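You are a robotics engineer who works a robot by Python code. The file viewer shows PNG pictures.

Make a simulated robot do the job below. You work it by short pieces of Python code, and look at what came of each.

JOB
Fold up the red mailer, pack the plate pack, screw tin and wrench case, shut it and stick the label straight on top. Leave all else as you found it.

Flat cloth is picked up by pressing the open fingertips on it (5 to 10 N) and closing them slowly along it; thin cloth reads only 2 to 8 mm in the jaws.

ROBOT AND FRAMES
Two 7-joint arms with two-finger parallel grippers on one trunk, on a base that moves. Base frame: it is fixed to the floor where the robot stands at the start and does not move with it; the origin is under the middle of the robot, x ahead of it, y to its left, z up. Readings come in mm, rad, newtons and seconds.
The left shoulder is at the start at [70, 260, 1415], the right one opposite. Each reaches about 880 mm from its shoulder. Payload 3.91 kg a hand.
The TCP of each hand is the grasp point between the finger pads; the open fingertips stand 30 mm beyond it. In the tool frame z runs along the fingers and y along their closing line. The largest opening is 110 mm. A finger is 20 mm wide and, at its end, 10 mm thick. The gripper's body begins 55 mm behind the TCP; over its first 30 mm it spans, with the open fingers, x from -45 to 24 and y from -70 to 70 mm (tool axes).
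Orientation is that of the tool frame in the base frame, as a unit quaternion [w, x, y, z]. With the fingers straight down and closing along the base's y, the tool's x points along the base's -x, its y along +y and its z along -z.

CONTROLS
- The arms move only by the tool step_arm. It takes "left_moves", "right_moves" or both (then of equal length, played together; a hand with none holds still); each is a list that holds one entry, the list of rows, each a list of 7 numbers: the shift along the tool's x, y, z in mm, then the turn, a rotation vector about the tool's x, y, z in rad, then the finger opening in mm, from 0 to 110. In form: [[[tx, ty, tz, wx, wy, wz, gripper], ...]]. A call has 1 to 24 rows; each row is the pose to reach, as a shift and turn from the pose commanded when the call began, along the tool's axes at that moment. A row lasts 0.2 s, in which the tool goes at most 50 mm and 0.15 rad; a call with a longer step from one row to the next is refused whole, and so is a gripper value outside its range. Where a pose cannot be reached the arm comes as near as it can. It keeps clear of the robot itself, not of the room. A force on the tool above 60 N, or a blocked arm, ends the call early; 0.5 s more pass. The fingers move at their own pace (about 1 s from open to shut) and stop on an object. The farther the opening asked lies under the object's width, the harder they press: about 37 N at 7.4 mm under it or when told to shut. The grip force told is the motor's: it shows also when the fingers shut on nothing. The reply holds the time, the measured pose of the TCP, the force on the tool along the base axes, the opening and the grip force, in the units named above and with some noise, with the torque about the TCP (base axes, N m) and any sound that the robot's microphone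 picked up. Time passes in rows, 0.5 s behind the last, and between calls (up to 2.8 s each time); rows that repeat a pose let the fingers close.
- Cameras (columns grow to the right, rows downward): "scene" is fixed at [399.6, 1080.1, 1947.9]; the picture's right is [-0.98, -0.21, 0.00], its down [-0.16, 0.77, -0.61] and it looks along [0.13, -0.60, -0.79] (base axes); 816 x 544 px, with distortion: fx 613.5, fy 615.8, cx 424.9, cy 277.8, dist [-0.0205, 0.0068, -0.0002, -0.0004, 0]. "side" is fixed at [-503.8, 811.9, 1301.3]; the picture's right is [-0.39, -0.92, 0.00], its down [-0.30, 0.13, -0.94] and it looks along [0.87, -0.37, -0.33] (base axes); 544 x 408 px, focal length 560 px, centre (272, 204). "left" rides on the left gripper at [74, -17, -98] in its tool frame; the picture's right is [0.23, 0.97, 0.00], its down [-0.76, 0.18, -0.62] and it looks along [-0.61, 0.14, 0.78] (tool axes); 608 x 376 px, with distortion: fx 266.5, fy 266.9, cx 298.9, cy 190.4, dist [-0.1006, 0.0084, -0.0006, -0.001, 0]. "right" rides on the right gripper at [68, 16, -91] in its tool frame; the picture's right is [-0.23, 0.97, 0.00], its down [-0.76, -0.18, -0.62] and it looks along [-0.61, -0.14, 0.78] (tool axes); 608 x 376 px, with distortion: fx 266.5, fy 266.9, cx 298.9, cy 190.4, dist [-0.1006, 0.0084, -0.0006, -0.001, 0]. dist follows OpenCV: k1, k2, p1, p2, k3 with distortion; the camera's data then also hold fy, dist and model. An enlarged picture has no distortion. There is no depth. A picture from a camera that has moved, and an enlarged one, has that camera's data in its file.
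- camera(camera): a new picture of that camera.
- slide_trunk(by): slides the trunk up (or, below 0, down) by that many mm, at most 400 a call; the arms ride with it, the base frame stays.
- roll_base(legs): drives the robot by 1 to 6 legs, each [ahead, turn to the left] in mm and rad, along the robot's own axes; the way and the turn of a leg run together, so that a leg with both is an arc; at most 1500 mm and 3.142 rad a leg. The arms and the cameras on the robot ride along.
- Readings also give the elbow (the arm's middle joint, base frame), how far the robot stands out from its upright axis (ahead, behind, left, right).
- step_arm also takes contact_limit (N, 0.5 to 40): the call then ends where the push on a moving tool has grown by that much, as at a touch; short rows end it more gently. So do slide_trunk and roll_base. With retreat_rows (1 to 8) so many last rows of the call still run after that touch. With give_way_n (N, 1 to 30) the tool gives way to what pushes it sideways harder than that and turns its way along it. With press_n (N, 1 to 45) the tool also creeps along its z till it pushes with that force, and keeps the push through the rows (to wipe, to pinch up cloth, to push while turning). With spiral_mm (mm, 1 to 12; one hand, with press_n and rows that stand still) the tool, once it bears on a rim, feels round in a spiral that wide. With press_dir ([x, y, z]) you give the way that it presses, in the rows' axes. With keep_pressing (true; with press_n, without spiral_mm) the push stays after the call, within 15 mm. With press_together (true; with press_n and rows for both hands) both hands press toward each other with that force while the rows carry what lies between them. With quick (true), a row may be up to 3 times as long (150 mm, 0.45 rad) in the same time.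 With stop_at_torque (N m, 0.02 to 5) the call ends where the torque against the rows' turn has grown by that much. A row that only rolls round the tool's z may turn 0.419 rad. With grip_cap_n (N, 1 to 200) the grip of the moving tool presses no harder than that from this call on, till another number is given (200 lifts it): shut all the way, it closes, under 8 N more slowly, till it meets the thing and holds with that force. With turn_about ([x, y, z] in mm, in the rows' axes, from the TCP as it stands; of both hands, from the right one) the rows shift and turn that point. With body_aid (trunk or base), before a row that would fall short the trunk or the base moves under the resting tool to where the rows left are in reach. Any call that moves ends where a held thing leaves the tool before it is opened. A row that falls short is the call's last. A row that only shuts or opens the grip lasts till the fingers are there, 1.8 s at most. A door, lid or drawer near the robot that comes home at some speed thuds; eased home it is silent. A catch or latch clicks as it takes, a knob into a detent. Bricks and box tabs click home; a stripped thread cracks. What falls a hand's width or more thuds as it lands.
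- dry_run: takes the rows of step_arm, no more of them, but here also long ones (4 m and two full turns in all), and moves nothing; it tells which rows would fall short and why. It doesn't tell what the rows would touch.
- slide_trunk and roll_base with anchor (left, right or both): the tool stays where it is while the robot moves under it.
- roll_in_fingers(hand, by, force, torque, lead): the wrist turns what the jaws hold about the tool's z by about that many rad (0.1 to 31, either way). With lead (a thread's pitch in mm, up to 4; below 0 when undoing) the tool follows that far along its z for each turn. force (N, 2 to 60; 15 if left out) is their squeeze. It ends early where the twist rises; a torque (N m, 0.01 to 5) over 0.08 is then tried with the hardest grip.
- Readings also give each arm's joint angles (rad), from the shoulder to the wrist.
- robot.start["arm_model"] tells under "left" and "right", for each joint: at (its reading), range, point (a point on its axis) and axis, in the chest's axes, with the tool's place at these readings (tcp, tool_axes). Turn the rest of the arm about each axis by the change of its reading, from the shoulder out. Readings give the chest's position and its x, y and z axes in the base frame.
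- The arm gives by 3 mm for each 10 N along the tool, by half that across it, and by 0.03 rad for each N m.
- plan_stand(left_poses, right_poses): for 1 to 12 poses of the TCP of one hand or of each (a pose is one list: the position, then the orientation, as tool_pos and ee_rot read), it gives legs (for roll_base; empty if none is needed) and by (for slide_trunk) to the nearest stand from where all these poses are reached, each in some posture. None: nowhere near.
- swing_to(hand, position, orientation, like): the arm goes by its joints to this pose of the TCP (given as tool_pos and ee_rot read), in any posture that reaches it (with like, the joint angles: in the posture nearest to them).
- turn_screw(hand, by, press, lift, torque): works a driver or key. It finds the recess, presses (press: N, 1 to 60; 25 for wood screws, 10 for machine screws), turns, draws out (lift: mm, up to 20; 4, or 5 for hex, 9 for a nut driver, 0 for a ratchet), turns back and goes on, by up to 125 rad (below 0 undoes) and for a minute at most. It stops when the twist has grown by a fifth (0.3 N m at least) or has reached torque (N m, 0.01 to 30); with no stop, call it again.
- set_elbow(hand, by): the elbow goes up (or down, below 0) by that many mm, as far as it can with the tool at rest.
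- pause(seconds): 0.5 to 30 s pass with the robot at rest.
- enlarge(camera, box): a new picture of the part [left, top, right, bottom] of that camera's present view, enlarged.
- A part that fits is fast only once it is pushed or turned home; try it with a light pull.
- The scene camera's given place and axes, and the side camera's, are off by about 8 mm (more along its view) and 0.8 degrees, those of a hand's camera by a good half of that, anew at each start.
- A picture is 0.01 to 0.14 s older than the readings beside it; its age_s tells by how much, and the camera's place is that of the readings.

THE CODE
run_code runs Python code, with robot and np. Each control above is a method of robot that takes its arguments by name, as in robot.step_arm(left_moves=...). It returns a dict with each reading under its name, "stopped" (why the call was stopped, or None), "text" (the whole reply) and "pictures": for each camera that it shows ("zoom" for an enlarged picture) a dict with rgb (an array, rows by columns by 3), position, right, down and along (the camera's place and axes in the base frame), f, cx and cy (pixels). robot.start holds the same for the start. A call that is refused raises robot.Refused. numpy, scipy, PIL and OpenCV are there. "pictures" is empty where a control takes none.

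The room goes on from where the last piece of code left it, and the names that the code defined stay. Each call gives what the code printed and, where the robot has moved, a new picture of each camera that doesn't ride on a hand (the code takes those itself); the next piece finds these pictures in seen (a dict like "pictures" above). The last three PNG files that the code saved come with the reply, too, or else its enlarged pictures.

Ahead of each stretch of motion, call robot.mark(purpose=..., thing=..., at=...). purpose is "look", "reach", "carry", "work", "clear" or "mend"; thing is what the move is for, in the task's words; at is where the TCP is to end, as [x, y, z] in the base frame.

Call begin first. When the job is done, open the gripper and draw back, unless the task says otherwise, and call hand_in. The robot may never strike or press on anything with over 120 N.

Request:
begin()

```text
The code runs in /workdir/runs/start0.
t: 0.0
left_tool_pos: [401.1, 488.8, 1054.5]
left_ee_rot: [0.0, 0.0, 1.0, 0.0]
left_force: [-0.4, 0.3, 0.0]
left_ft_torque: [0.02, -0.02, 0.02]
left_finger_gap: 109.9
left_grasp_force: 0.1
left_joint angles: [1.066, 1.248, -1.253, 1.876, -1.459, -0.195, 2.164]
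left_elbow: [204.3, 611.6, 1350.3]
right_tool_pos: [386.1, 3.8, 957.8]
right_ee_rot: [0.0, 0.0, 1.0, 0.0]
right_force: [-1.4, 0.3, -0.1]
right_ft_torque: [0.02, 0.02, 0.01]
right_finger_gap: 110.1
right_grasp_force: 0.1
right_joint angles: [0.187, -0.131, -0.71, 1.752, 0.061, -1.977, 0.663]
right_elbow: [161.8, -190.1, 1054.4]
trunk travel left (down, up): [-925.0, 15.0]
robot x, y, heading: [-0.2, 0.2, 0.005]
stands out: [467.0, 284.0, 683.0, 324.0]
chest position: [0.2, -0.2, 1415.3]
chest axes: [[1.0, 0.0, -0.0001], [0.0, 1.0, -0.0003], [0.0001, 0.0003, 1.0]]
at 0 s; pictures: scene, side
```

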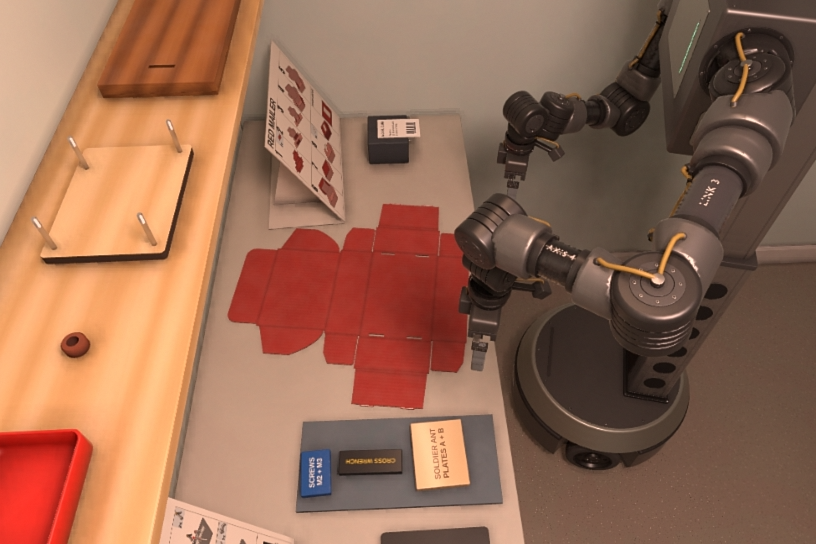

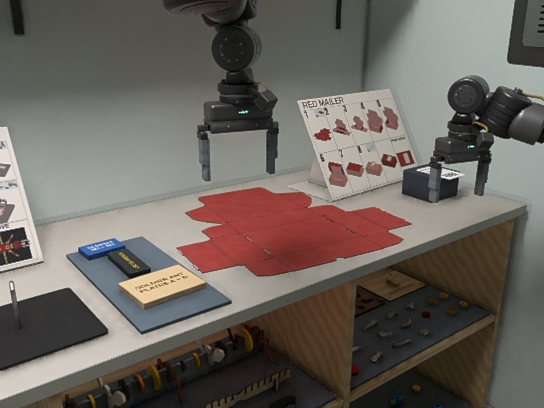

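```python
import json
from PIL import Image
print(robot.start.keys())
for k,v in robot.start.items():
    if k not in('pictures','text'): print(k,v)
for c,p in robot.start['pictures'].items():
    print(c,{k:v for k,v in p.items() if k!='rgb'})
r=robot.enlarge(camera='side',box=[290,80,426,210])
Image.fromarray(r['pictures']['zoom']['rgb']).save('card.png')
print(r['text']); print(r['pictures']['zoom']['rgb'].shape)
r=robot.enlarge(camera='scene',box=[215,190,485,420])
Image.fromarray(r['pictures']['zoom']['rgb']).save('blank.png')
print(r['text']);print({k:v for k,v in r['pictures']['zoom'].items() if k!='rgb'})
r=robot.enlarge(camera='scene',box=[250,30,440,230])
Image.fromarray(r['pictures']['zoom']['rgb']).save('card2.png')
```

```text
dict_keys(['stopped', 'text', 't', 'left_tool_pos', 'left_ee_rot', 'left_force', 'left_ft_torque', 'left_finger_gap', 'left_grasp_force', 'left_joint angles', 'left_elbow', 'right_tool_pos', 'right_ee_rot', 'right_force', 'right_ft_torque', 'right_finger_gap', 'right_grasp_force', 'right_joint angles', 'right_elbow', 'trunk travel left (down, up)', 'robot x, y, heading', 'stands out', 'chest position', 'chest axes', 'pictures', 'arm_model'])
stopped None
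t 0.0
left_tool_pos [401.1, 488.8, 1054.5]
left_ee_rot [0.0, 0.0, 1.0, 0.0]
left_force [-0.4, 0.3, 0.0]
left_ft_torque [0.02, -0.02, 0.02]
left_finger_gap 109.9
left_grasp_force 0.1
left_joint angles [1.066, 1.248, -1.253, 1.876, -1.459, -0.195, 2.164]
left_elbow [204.3, 611.6, 1350.3]
right_tool_pos [386.1, 3.8, 957.8]
right_ee_rot [0.0, 0.0, 1.0, 0.0]
right_force [-1.4, 0.3, -0.1]
right_ft_torque [0.02, 0.02, 0.01]
right_finger_gap 110.1
right_grasp_force 0.1
right_joint angles [0.187, -0.131, -0.71, 1.752, 0.061, -1.977, 0.663]
right_elbow [161.8, -190.1, 1054.4]
trunk travel left (down, up) [-925.0, 15.0]
robot x, y, heading [-0.2, 0.2, 0.005]
stands out [467.0, 284.0, 683.0, 324.0]
chest position [0.2, -0.2, 1415.3]
chest axes [[1.0, 0.0, -0.0001], [0.0, 1.0, -0.0003], [0.0001, 0.0003, 1.0]]
arm_model {'left': {'at': [1.06605, 1.24826, -1.25315, 1.87675, -1.45997, -0.19565, 2.16368], 'range': [[-1.15192, 2.96706], [-0.40143, 2.56563], [-2.56563, 2.56563], [0.03491, 2.51327], [-1.46608, 1.46608], [-2.00713, 2.00713], [-3.00197, 3.00197]], 'point': [[69.8, 187.4, 0.1], [69.8, 259.8, 0.1], [101.3, 367.5, -17.2], [203.9, 609.4, -62.8], [409.5, 501.7, -94.0], [401.0, 489.1, -170.1], [401.0, 489.1, -225.1]], 'axis': [[0.0, -1.0, -0.0003], [0.4835, -0.0002, 0.8754], [-0.2774, -0.9485, 0.153], [-0.1999, -0.0988, -0.9748], [-0.5476, -0.8137, 0.1947], [-0.8296, 0.5583, 0.0001], [0.0002, 0.0002, 1.0]], 'slides': [False, False, False, False, False, False, False], 'tcp': [401.0, 489.1, -360.1], 'tool_axes': [[-1.0, -0.0004, 0.0002], [-0.0004, 1.0, -0.0002], [-0.0002, -0.0002, -1.0]]}, 'right': {'at': [0.18675, -0.13038, -0.71087, 1.75161, 0.06144, -1.97833, 0.66392], 'range': [[-1.15192, 2.96706], [-0.40143, 2.56563], [-2.56563, 2.56563], [0.03491, 2.51327], [-1.46608, 1.46608],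 [-2.00713, 2.00713], [-3.00197, 3.00197]], 'point': [[69.8, -188.2, 0.0], [69.8, -260.5, 0.0], [90.7, -245.7, -110.6], [162.2, -191.2, -361.7], [330.5, -41.3, -298.3], [386.6, 2.5, -267.5], [386.6, 2.5, -322.5]], 'axis': [[0.0, -1.0, -0.0003], [-0.9826, 0.0, -0.1858], [0.1843, 0.1303, -0.9742], [0.6595, -0.7513, 0.0243], [0.3123, 0.2445, -0.918], [0.6162, -0.7876, -0.0001], [0.0002, 0.0003, -1.0]], 'slides': [False, False, False, False, False, False, False], 'tcp': [386.6, 2.6, -457.5], 'tool_axes': [[-1.0, 0.0, -0.0002], [0.0, 1.0, 0.0003], [0.0002, 0.0003, -1.0]]}}
scene {'position': array([ 399.6, 1080.1, 1947.9]), 'right': array([-0.9784, -0.2069,  0.    ]), 'down': array([-0.1637,  0.774 , -0.6117]), 'along': array([ 0.1266, -0.5984, -0.7911]), 'f': 613.5, 'cx': 424.9, 'cy': 277.8, 'fy': 615.8, 'dist': array([-0.0205,  0.0068, -0.0002, -0.0004,  0.    ]), 'model': 'radial', 'age_s': 0.093}
right {'position': array([ 318.8,   19.6, 1048.8]), 'right': array([ 2.273e-01,  9.738e-01, -4.000e-04]), 'down': array([ 0.7621, -0.1777,  0.6225]), 'along': array([ 0.6062, -0.1419, -0.7826]), 'f': 266.5, 'cx': 298.9, 'cy': 190.4, 'fy': 266.9, 'dist': array([-0.1006,  0.0084, -0.0006, -0.001 ,  0.    ]), 'model': 'radial', 'age_s': 0.085}
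left {'position': array([ 327.5,  471.7, 1151.8]), 'right': array([-2.277e-01,  9.737e-01,  1.000e-04]), 'down': array([0.7616, 0.1781, 0.623 ]), 'along': array([ 0.6067,  0.142 , -0.7821]), 'f': 266.5, 'cx': 298.9, 'cy': 190.4, 'fy': 266.9, 'dist': array([-0.1006,  0.0084, -0.0006, -0.001 ,  0.    ]), 'model': 'radial', 'age_s': 0.067}
side {'position': array([-503.8,  811.9, 1301.3]), 'right': array([-0.3939, -0.9192,  0.    ]), 'down': array([-0.3005,  0.1288, -0.945 ]), 'along': array([ 0.8686, -0.3723, -0.327 ]), 'f': 560.5, 'cx': 272.0, 'cy': 204.0, 'age_s': 0.077}
3.14 times; it has an f, cx and cy of its own
(408, 544, 3)
2.36 times; it has an f, cx and cy of its own
{'position': array([ 399.6, 1080.1, 1947.9]), 'right': array([-0.9784, -0.2069,  0.    ]), 'down': array([-0.1637,  0.774 , -0.6117]), 'along': array([ 0.1266, -0.5984, -0.7911]), 'f': 1446.4, 'cx': 585.1, 'cy': 206.5, 'age_s': 0.093}
at 0 s; pictures: card.png, blank.png, card2.png
```

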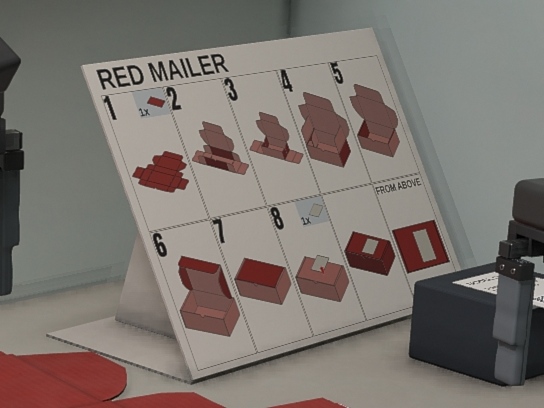

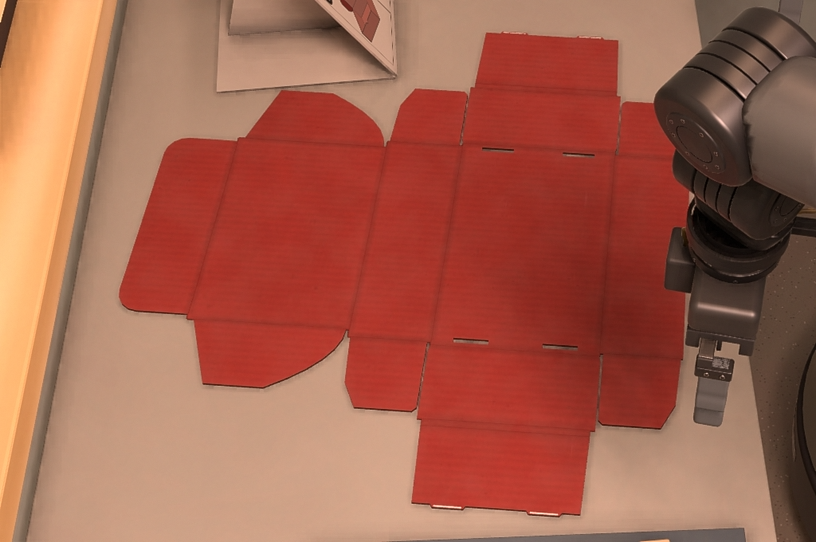

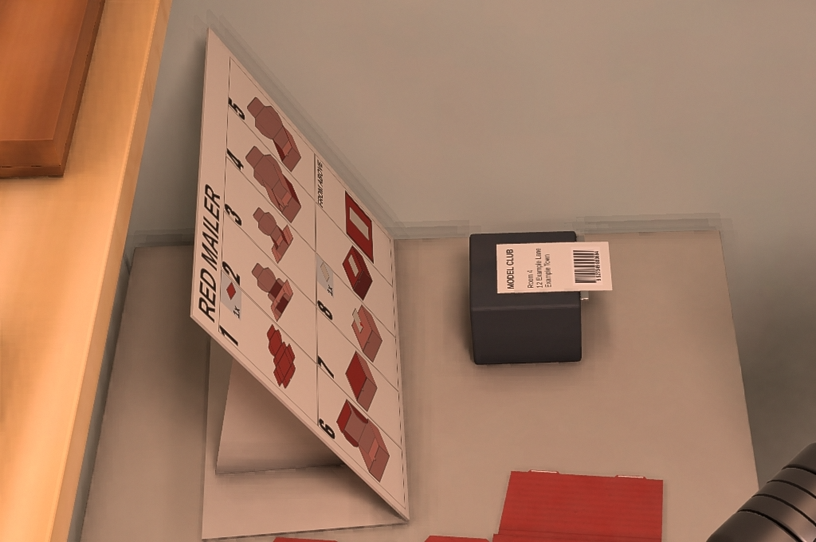

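```python
def save(p,name,scale=1):
    im=Image.fromarray(p['rgb'])
    if scale!=1: im=im.resize((int(im.width*scale),int(im.height*scale)),Image.LANCZOS)
    im.save(name)
P0={}
for c in ['left','right','scene','side']:
    P0[c]=robot.camera(camera=c)['pictures'][c]
save(P0['left'],'l.png',2); save(P0['right'],'r.png',2)
r=robot.enlarge(camera='side',box=[315,95,405,150])
save(r['pictures']['zoom'],'card.png',2)
```

```text
at 0 s; pictures: l.png, r.png, card.png
```

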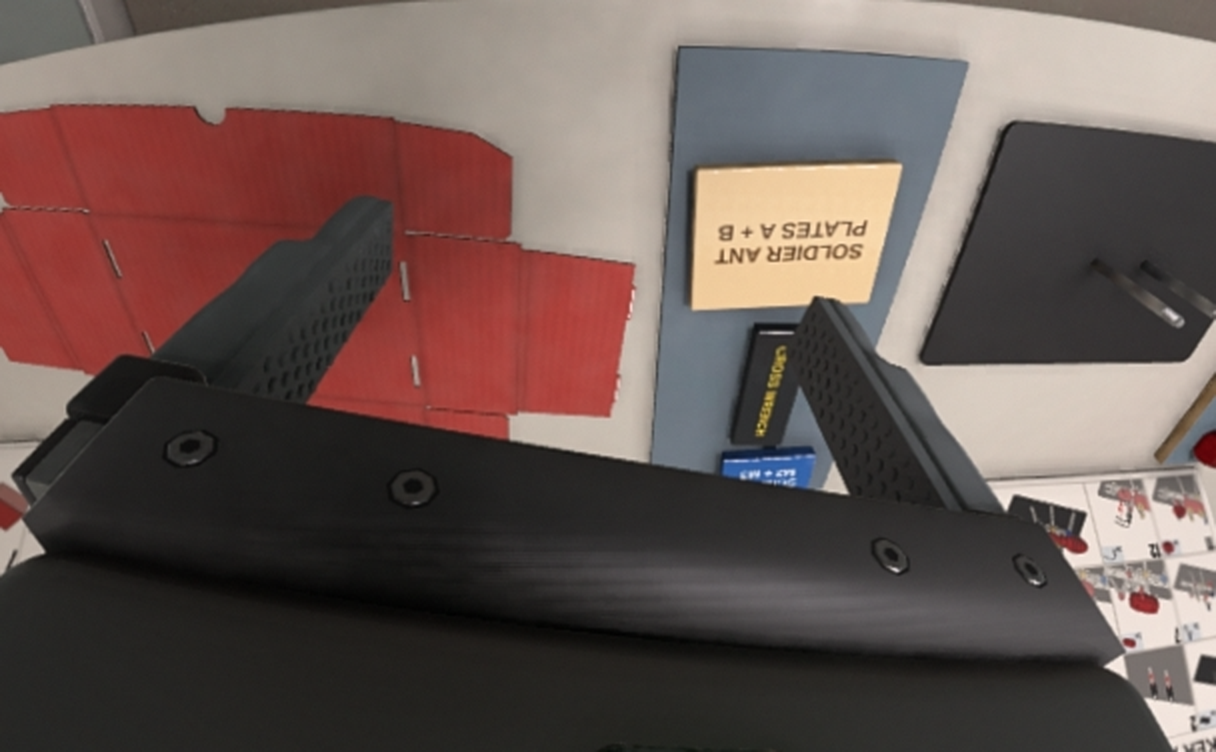

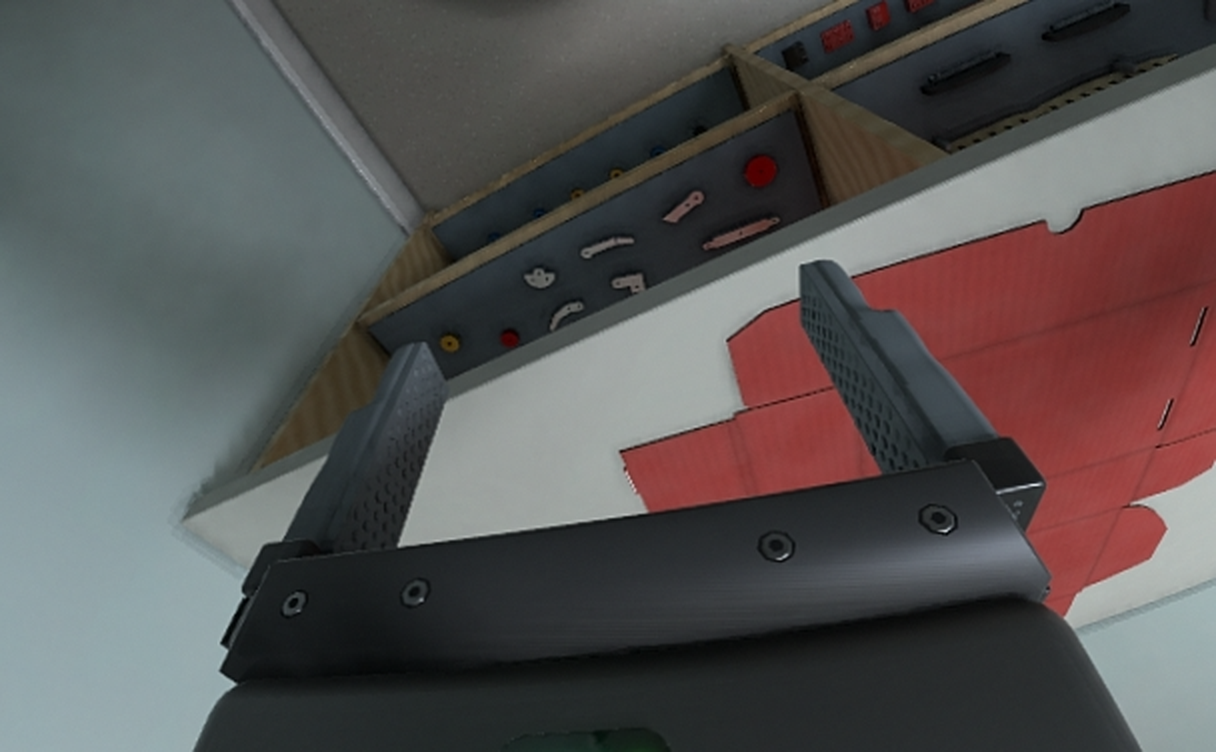

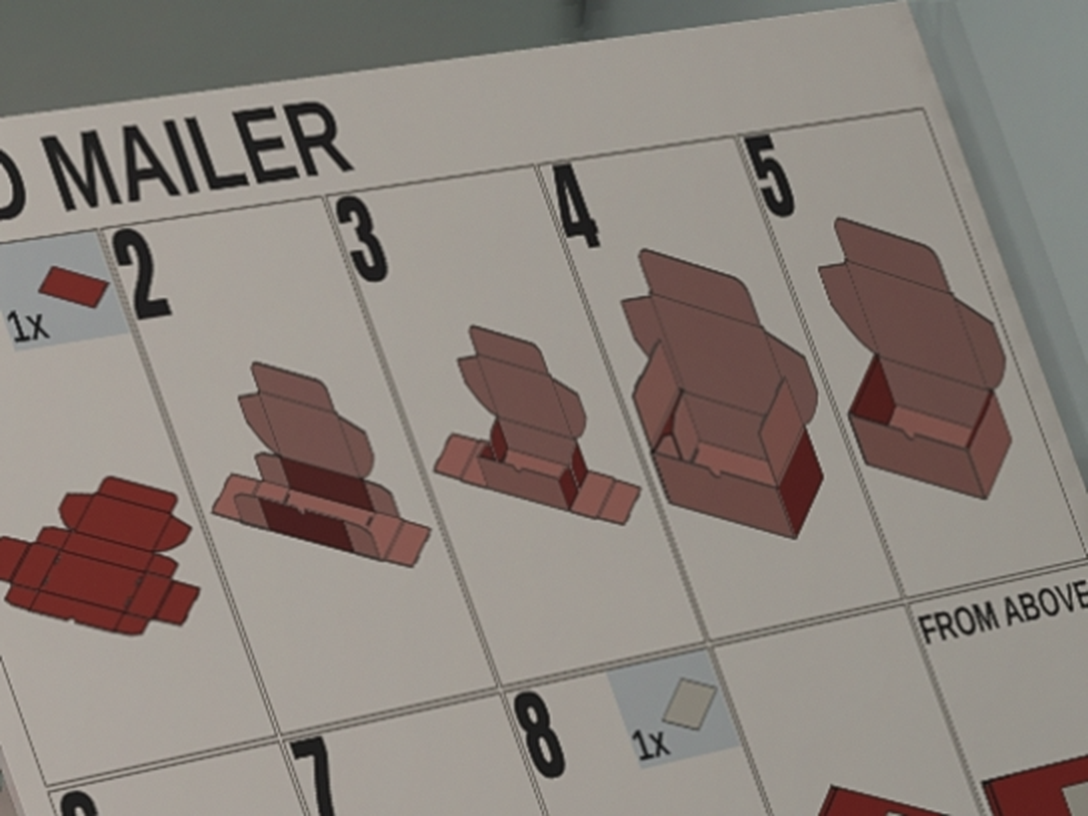

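```python
r=robot.enlarge(camera='side',box=[325,135,420,195])
save(r['pictures']['zoom'],'card.png',2)
r=robot.enlarge(camera='side',box=[390,140,490,210])
save(r['pictures']['zoom'],'disp.png',2)
r=robot.enlarge(camera='side',box=[60,220,240,340])
save(r['pictures']['zoom'],'goods.png',2)
```

```text
at 0 s; pictures: card.png, disp.png, goods.png
```

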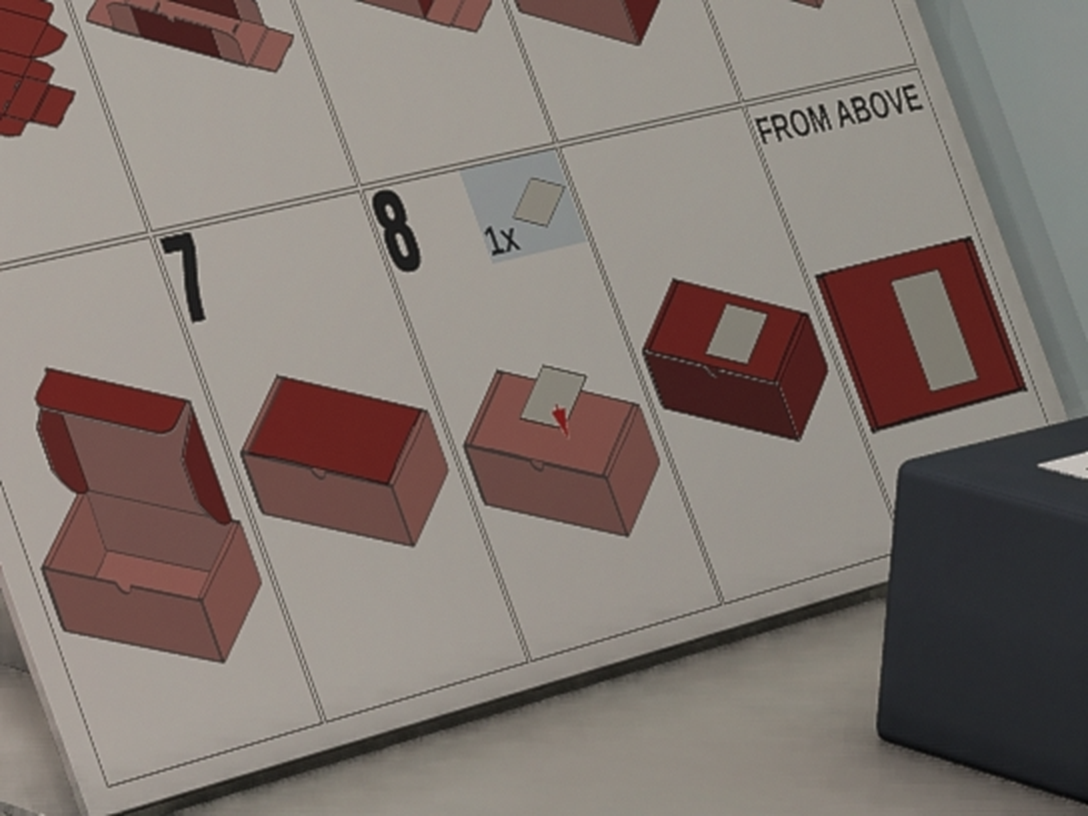

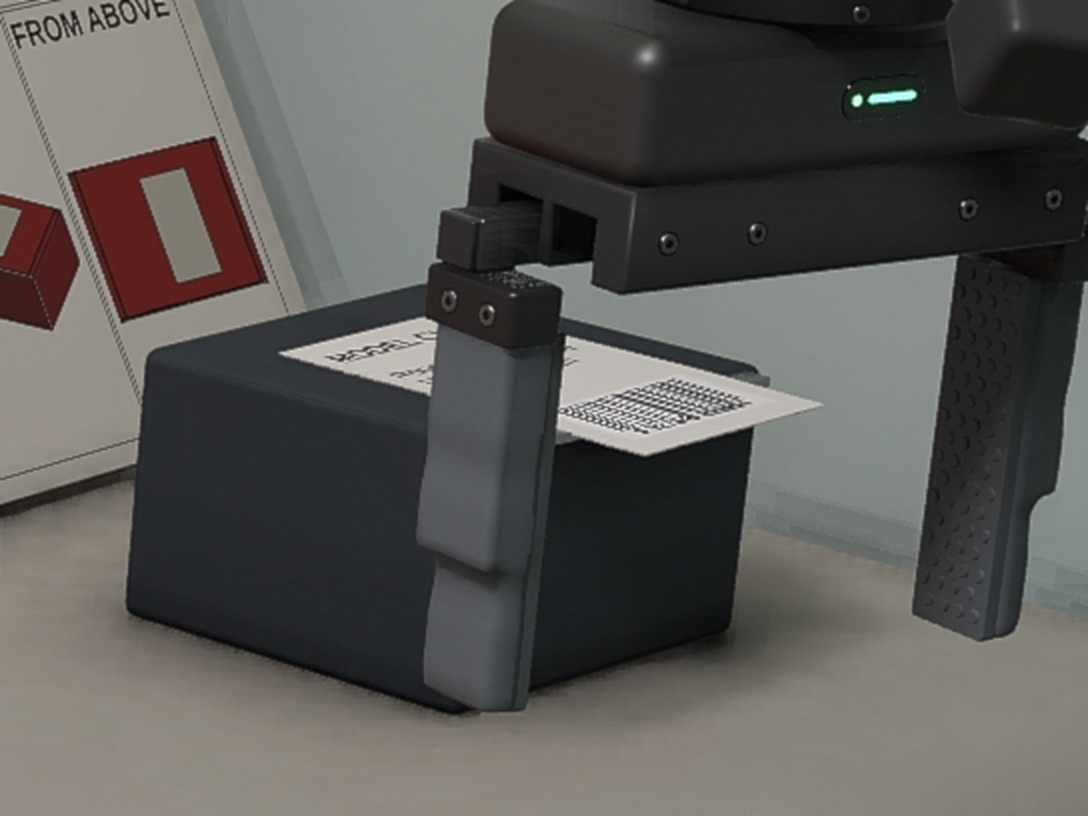

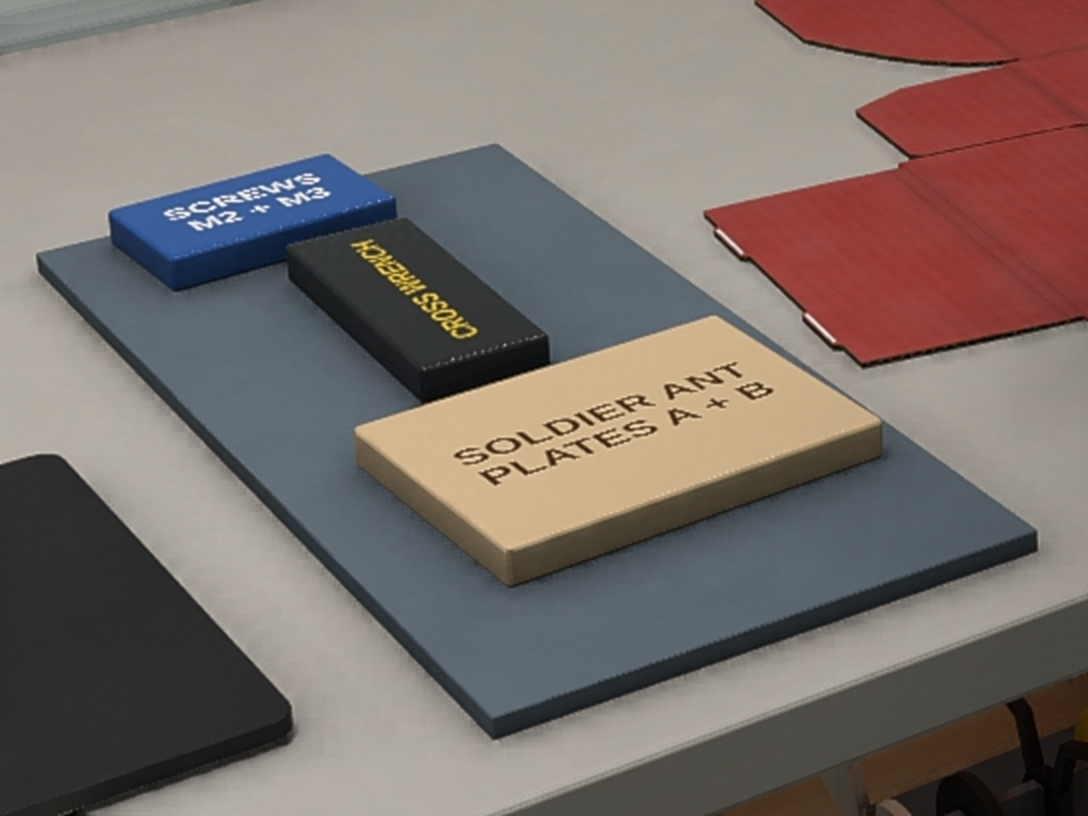

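```python
import cv2
from scipy.spatial.transform import Rotation as Rot
from PIL import ImageDraw
def Kof(p):
    return np.array([[p['f'],0,p['cx']],[0,p.get('fy',p['f']),p['cy']],[0,0,1.]])
def Rc(p):
    M=np.array([p['right'],p['down'],p['along']],float)
    U,S,Vt=np.linalg.svd(M); return U@Vt
def dist(p): return np.array(p.get('dist',np.zeros(5)),float)
def proj(p,X):
    X=np.atleast_2d(np.array(X,float))
    c=(X-p['position'])@Rc(p).T
    x=c[:,0]/c[:,2]; y=c[:,1]/c[:,2]
    k1,k2,p1,p2,k3=dist(p); r2=x*x+y*y
    rad=1+k1*r2+k2*r2**2+k3*r2**3
    xd=x*rad+2*p1*x*y+p2*(r2+2*x*x); yd=y*rad+p1*(r2+2*y*y)+2*p2*x*y
    K=Kof(p)
    uv=np.stack([K[0,0]*xd+K[0,2],K[1,1]*yd+K[1,2]],1)
    uv[(c[:,2]<=1)|(r2>4)]=-1e4
    return uv
def ray(p,uv):
    uv=np.atleast_2d(np.array(uv,float))
    n=cv2.undistortPointsIter(uv.reshape(-1,1,2),Kof(p),dist(p),None,None,(3,100,1e-9)).reshape(-1,2)
    d=np.c_[n,np.ones(len(n))]@Rc(p)
    return d/np.linalg.norm(d,axis=1,keepdims=True)
def onz(p,uv,z):
    d=ray(p,uv); t=(z-p['position'][2])/d[:,2]
    return p['position']+d*t[:,None]
def tri(obs):
    A=np.zeros((3,3));b=np.zeros(3)
    for p,uv in obs:
        d=ray(p,uv)[0]; M=np.eye(3)-np.outer(d,d); A+=M; b+=M@p['position']
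    X=np.linalg.solve(A,b)
    return X,[np.linalg.norm(np.cross(X-p['position'],ray(p,uv)[0])) for p,uv in obs]
np.set_printoptions(precision=1,suppress=True,linewidth=160)
Z={}
Z['scene']=robot.enlarge(camera='scene',box=[215,190,485,420])['pictures']['zoom']
Z['side']=robot.enlarge(camera='side',box=[170,170,420,290])['pictures']['zoom']
Z['left']=robot.enlarge(camera='left',box=[0,30,330,230])['pictures']['zoom']
save(Z['scene'],'a.png',2);save(Z['side'],'b.png',2);save(Z['left'],'c.png',2)
```

```text
at 0 s; pictures: a.png, b.png, c.png
```

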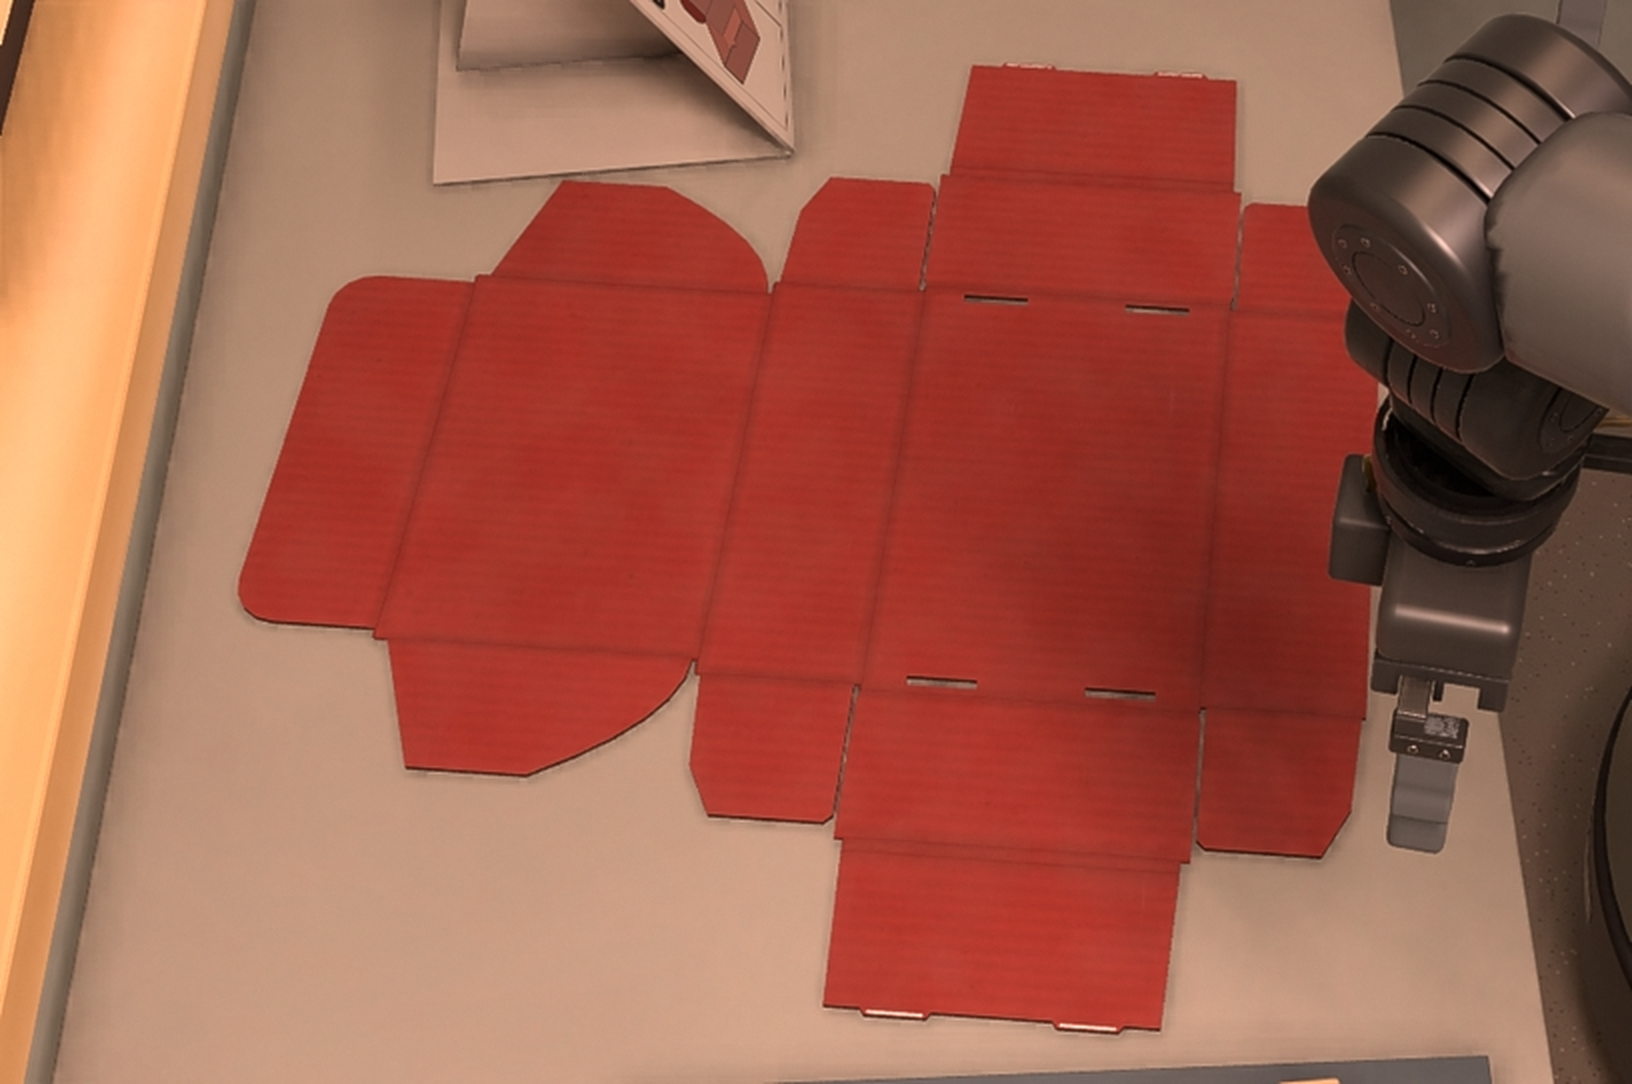

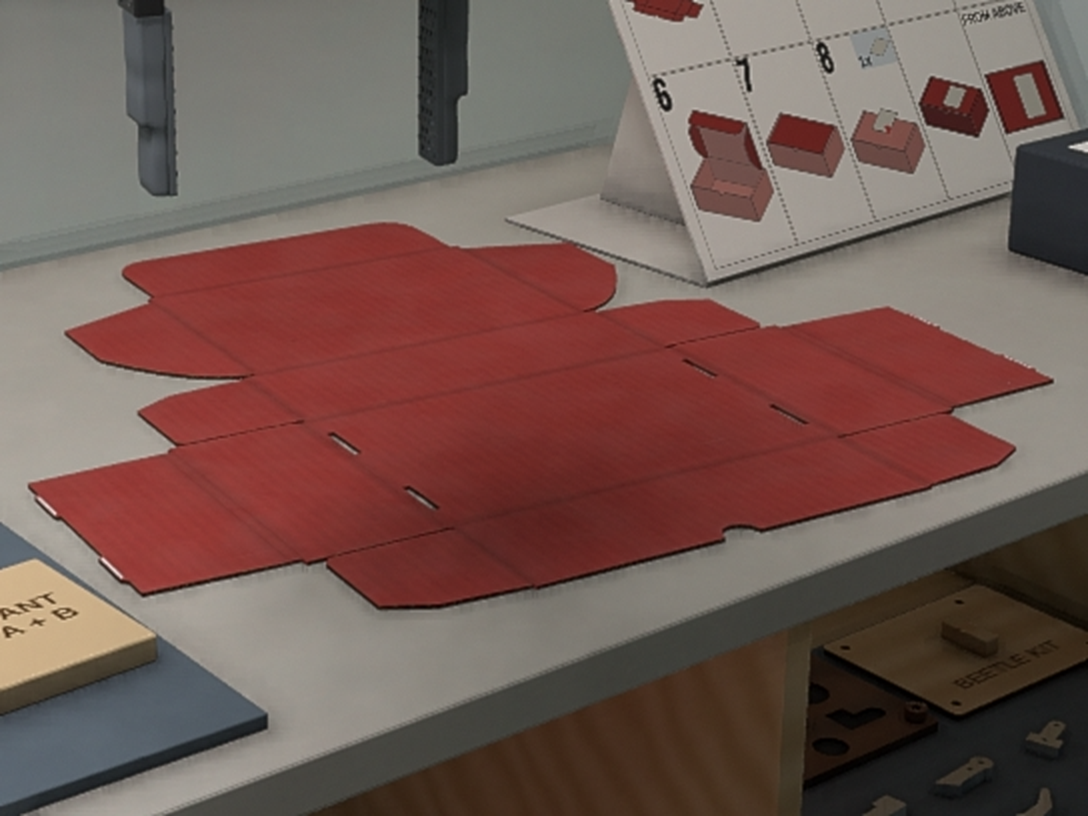

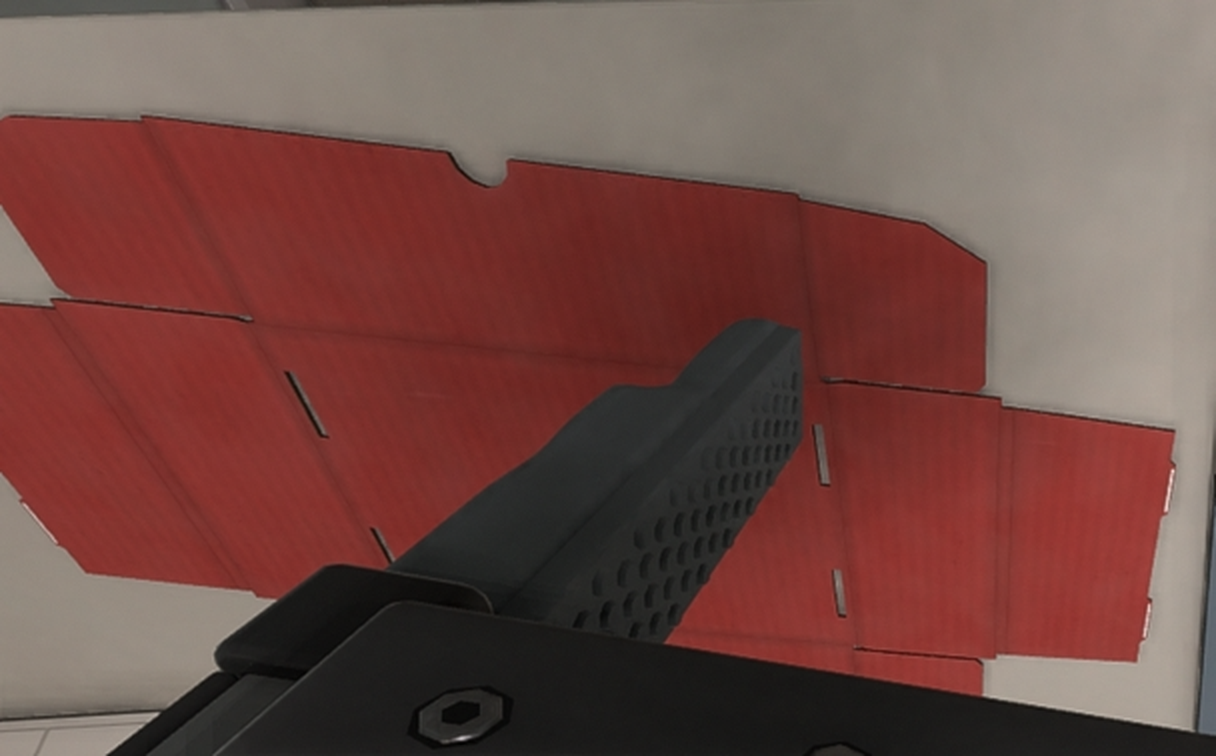

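```python
Z['right']=robot.enlarge(camera='right',box=[290,70,608,290])['pictures']['zoom']
save(Z['right'],'a.png',2)
for k in Z: print(k,Z[k]['rgb'].shape,{a:b for a,b in Z[k].items() if a!='rgb'})
def h(u,v,s=2): return ((u+.5)/s-.5,(v+.5)/s-.5)
pts={
'Lf':{'scene':h(1161,1027),'side':h(142,592),'left':h(1174,431)},
'Lb':{'scene':h(824,1004),'side':h(29,484),'left':h(1137,661)},
'Rb':{'scene':h(973,66),'side':h(888,307),'left':h(86,573)},
'Rf':{'scene':h(1236,81),'side':h(1053,379)},
'sLf':{'scene':h(1120,693),'side':h(421,497),'left':h(822,455)},
'sLb':{'scene':h(942,682),'side':h(345,443),'left':h(839,593)},
'sRf':{'scene':h(1157,310),'side':h(789,414),'left':h(307,404)},
'sRb':{'scene':h(996,299),'side':h(700,368)},
}
for n,o in pts.items():
    X,e=tri([(Z[c],uv) for c,uv in o.items()]); print(n,X,np.array(e))
```

```text
scene (542, 816, 3) {'position': array([ 399.6, 1080.1, 1947.9]), 'right': array([-1. , -0.2,  0. ]), 'down': array([-0.2,  0.8, -0.6]), 'along': array([ 0.1, -0.6, -0.8]), 'f': 1446.4, 'cx': 585.1, 'cy': 206.5, 'age_s': 0.093}
side (408, 544, 3) {'position': array([-503.8,  811.9, 1301.3]), 'right': array([-0.4, -0.9,  0. ]), 'down': array([-0.3,  0.1, -0.9]), 'along': array([ 0.9, -0.4, -0.3]), 'f': 1219.6, 'cx': 222.0, 'cy': 147.4, 'age_s': 0.077}
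left (378, 608, 3) {'position': array([ 327.5,  471.7, 1151.8]), 'right': array([-0.2,  1. ,  0. ]), 'down': array([0.8, 0.2, 0.6]), 'along': array([ 0.6,  0.1, -0.8]), 'f': 402.4, 'cx': 558.9, 'cy': 303.1, 'age_s': 0.067}
right (378, 608, 3) {'position': array([ 318.8,   19.6, 1048.8]), 'right': array([ 0.2,  1. , -0. ]), 'down': array([ 0.8, -0.2,  0.6]), 'along': array([ 0.6, -0.1, -0.8]), 'f': 370.2, 'cx': 42.9, 'cy': 206.8, 'age_s': 0.085}
Lf [508.4 536.  789.9] [10.8  4.6 12.9]
Lb [659.3 554.6 788. ] [6.6 5.9 9.7]
Rb [739.8 -34.6 778. ] [11.5  5.4 14.6]
Rf [599.2 -50.3 777.2] [4.8 4.8]
sLf [566.4 366.9 782.8] [ 8.4  6.5 12.5]
sLb [654.  376.6 781.3] [5.4 6.5 9.3]
sRf [598.4 124.  779.4] [11.1  6.5 14.8]
sRb [691.9 136.5 780.4] [4. 4.]
at 0 s; pictures: a.png
```

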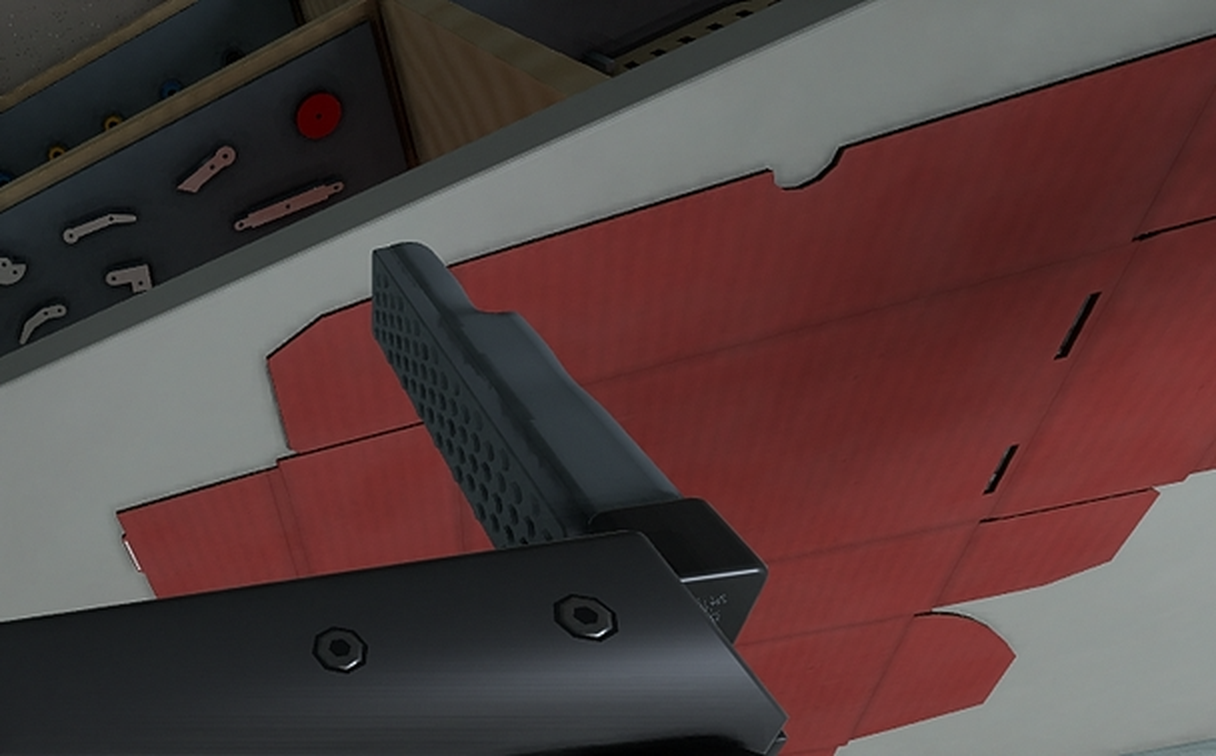

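```python
def q2R(q): return Rot.from_quat([q[1],q[2],q[3],q[0]]).as_matrix()
def R2q(R):
    q=Rot.from_matrix(R).as_quat(); return [float(q[3]),float(q[0]),float(q[1]),float(q[2])]
S0=robot.start
def tipc(hand,S):
    R=q2R(S[hand+'_ee_rot']);p=np.array(S[hand+'_tool_pos']);g=S[hand+'_finger_gap']/2
    return {(sx,sy):p+R@np.array([sx*10,sy*g,30]) for sx in(-1,1) for sy in(-1,1)}
def zoom(c,box): return robot.enlarge(camera=c,box=[int(b) for b in box])['pictures']['zoom']
def overlay(p,pts3,name,s=2,lines=None):
    im=Image.fromarray(p['rgb']).resize((p['rgb'].shape[1]*s,p['rgb'].shape[0]*s),Image.LANCZOS);d=ImageDraw.Draw(im)
    for n,X in pts3.items():
        u,v=(proj(p,X)[0]+.5)*s-.5; d.ellipse([u-3,v-3,u+3,v+3],outline='lime'); d.text((u+5,v),str(n),fill='yellow')
    for L in (lines or []):
        L=np.array(L,float); L=np.concatenate([np.linspace(L[i],L[i+1],8) for i in range(len(L)-1)])
        uv=(proj(p,L)+.5)*s-.5
        for a,b in zip(uv[:-1],uv[1:]):
            if min(a.min(),b.min())>-5000: d.line([tuple(a),tuple(b)],fill='cyan')
    if name: im.save(name)
    return im
Z['sideL']=zoom('side',[190,120,290,195]); overlay(Z['sideL'],tipc('left',S0),'a.png')
Z['sideR']=zoom('side',[410,140,500,210]); overlay(Z['sideR'],tipc('right',S0),'b.png')
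Z['sceneL']=zoom('scene',[420,290,550,380]); a=overlay(Z['sceneL'],tipc('left',S0),None,1)
Z['sceneR']=zoom('scene',[450,130,580,220]); b=overlay(Z['sceneR'],tipc('right',S0),None,1)
im=Image.new('RGB',(816,a.height+b.height));im.paste(a,(0,0));im.paste(b,(0,a.height));im.save('c.png');print(a.size,b.size)
```

```text
(816, 542) (816, 542)
at 0 s; pictures: a.png, b.png, c.png
```

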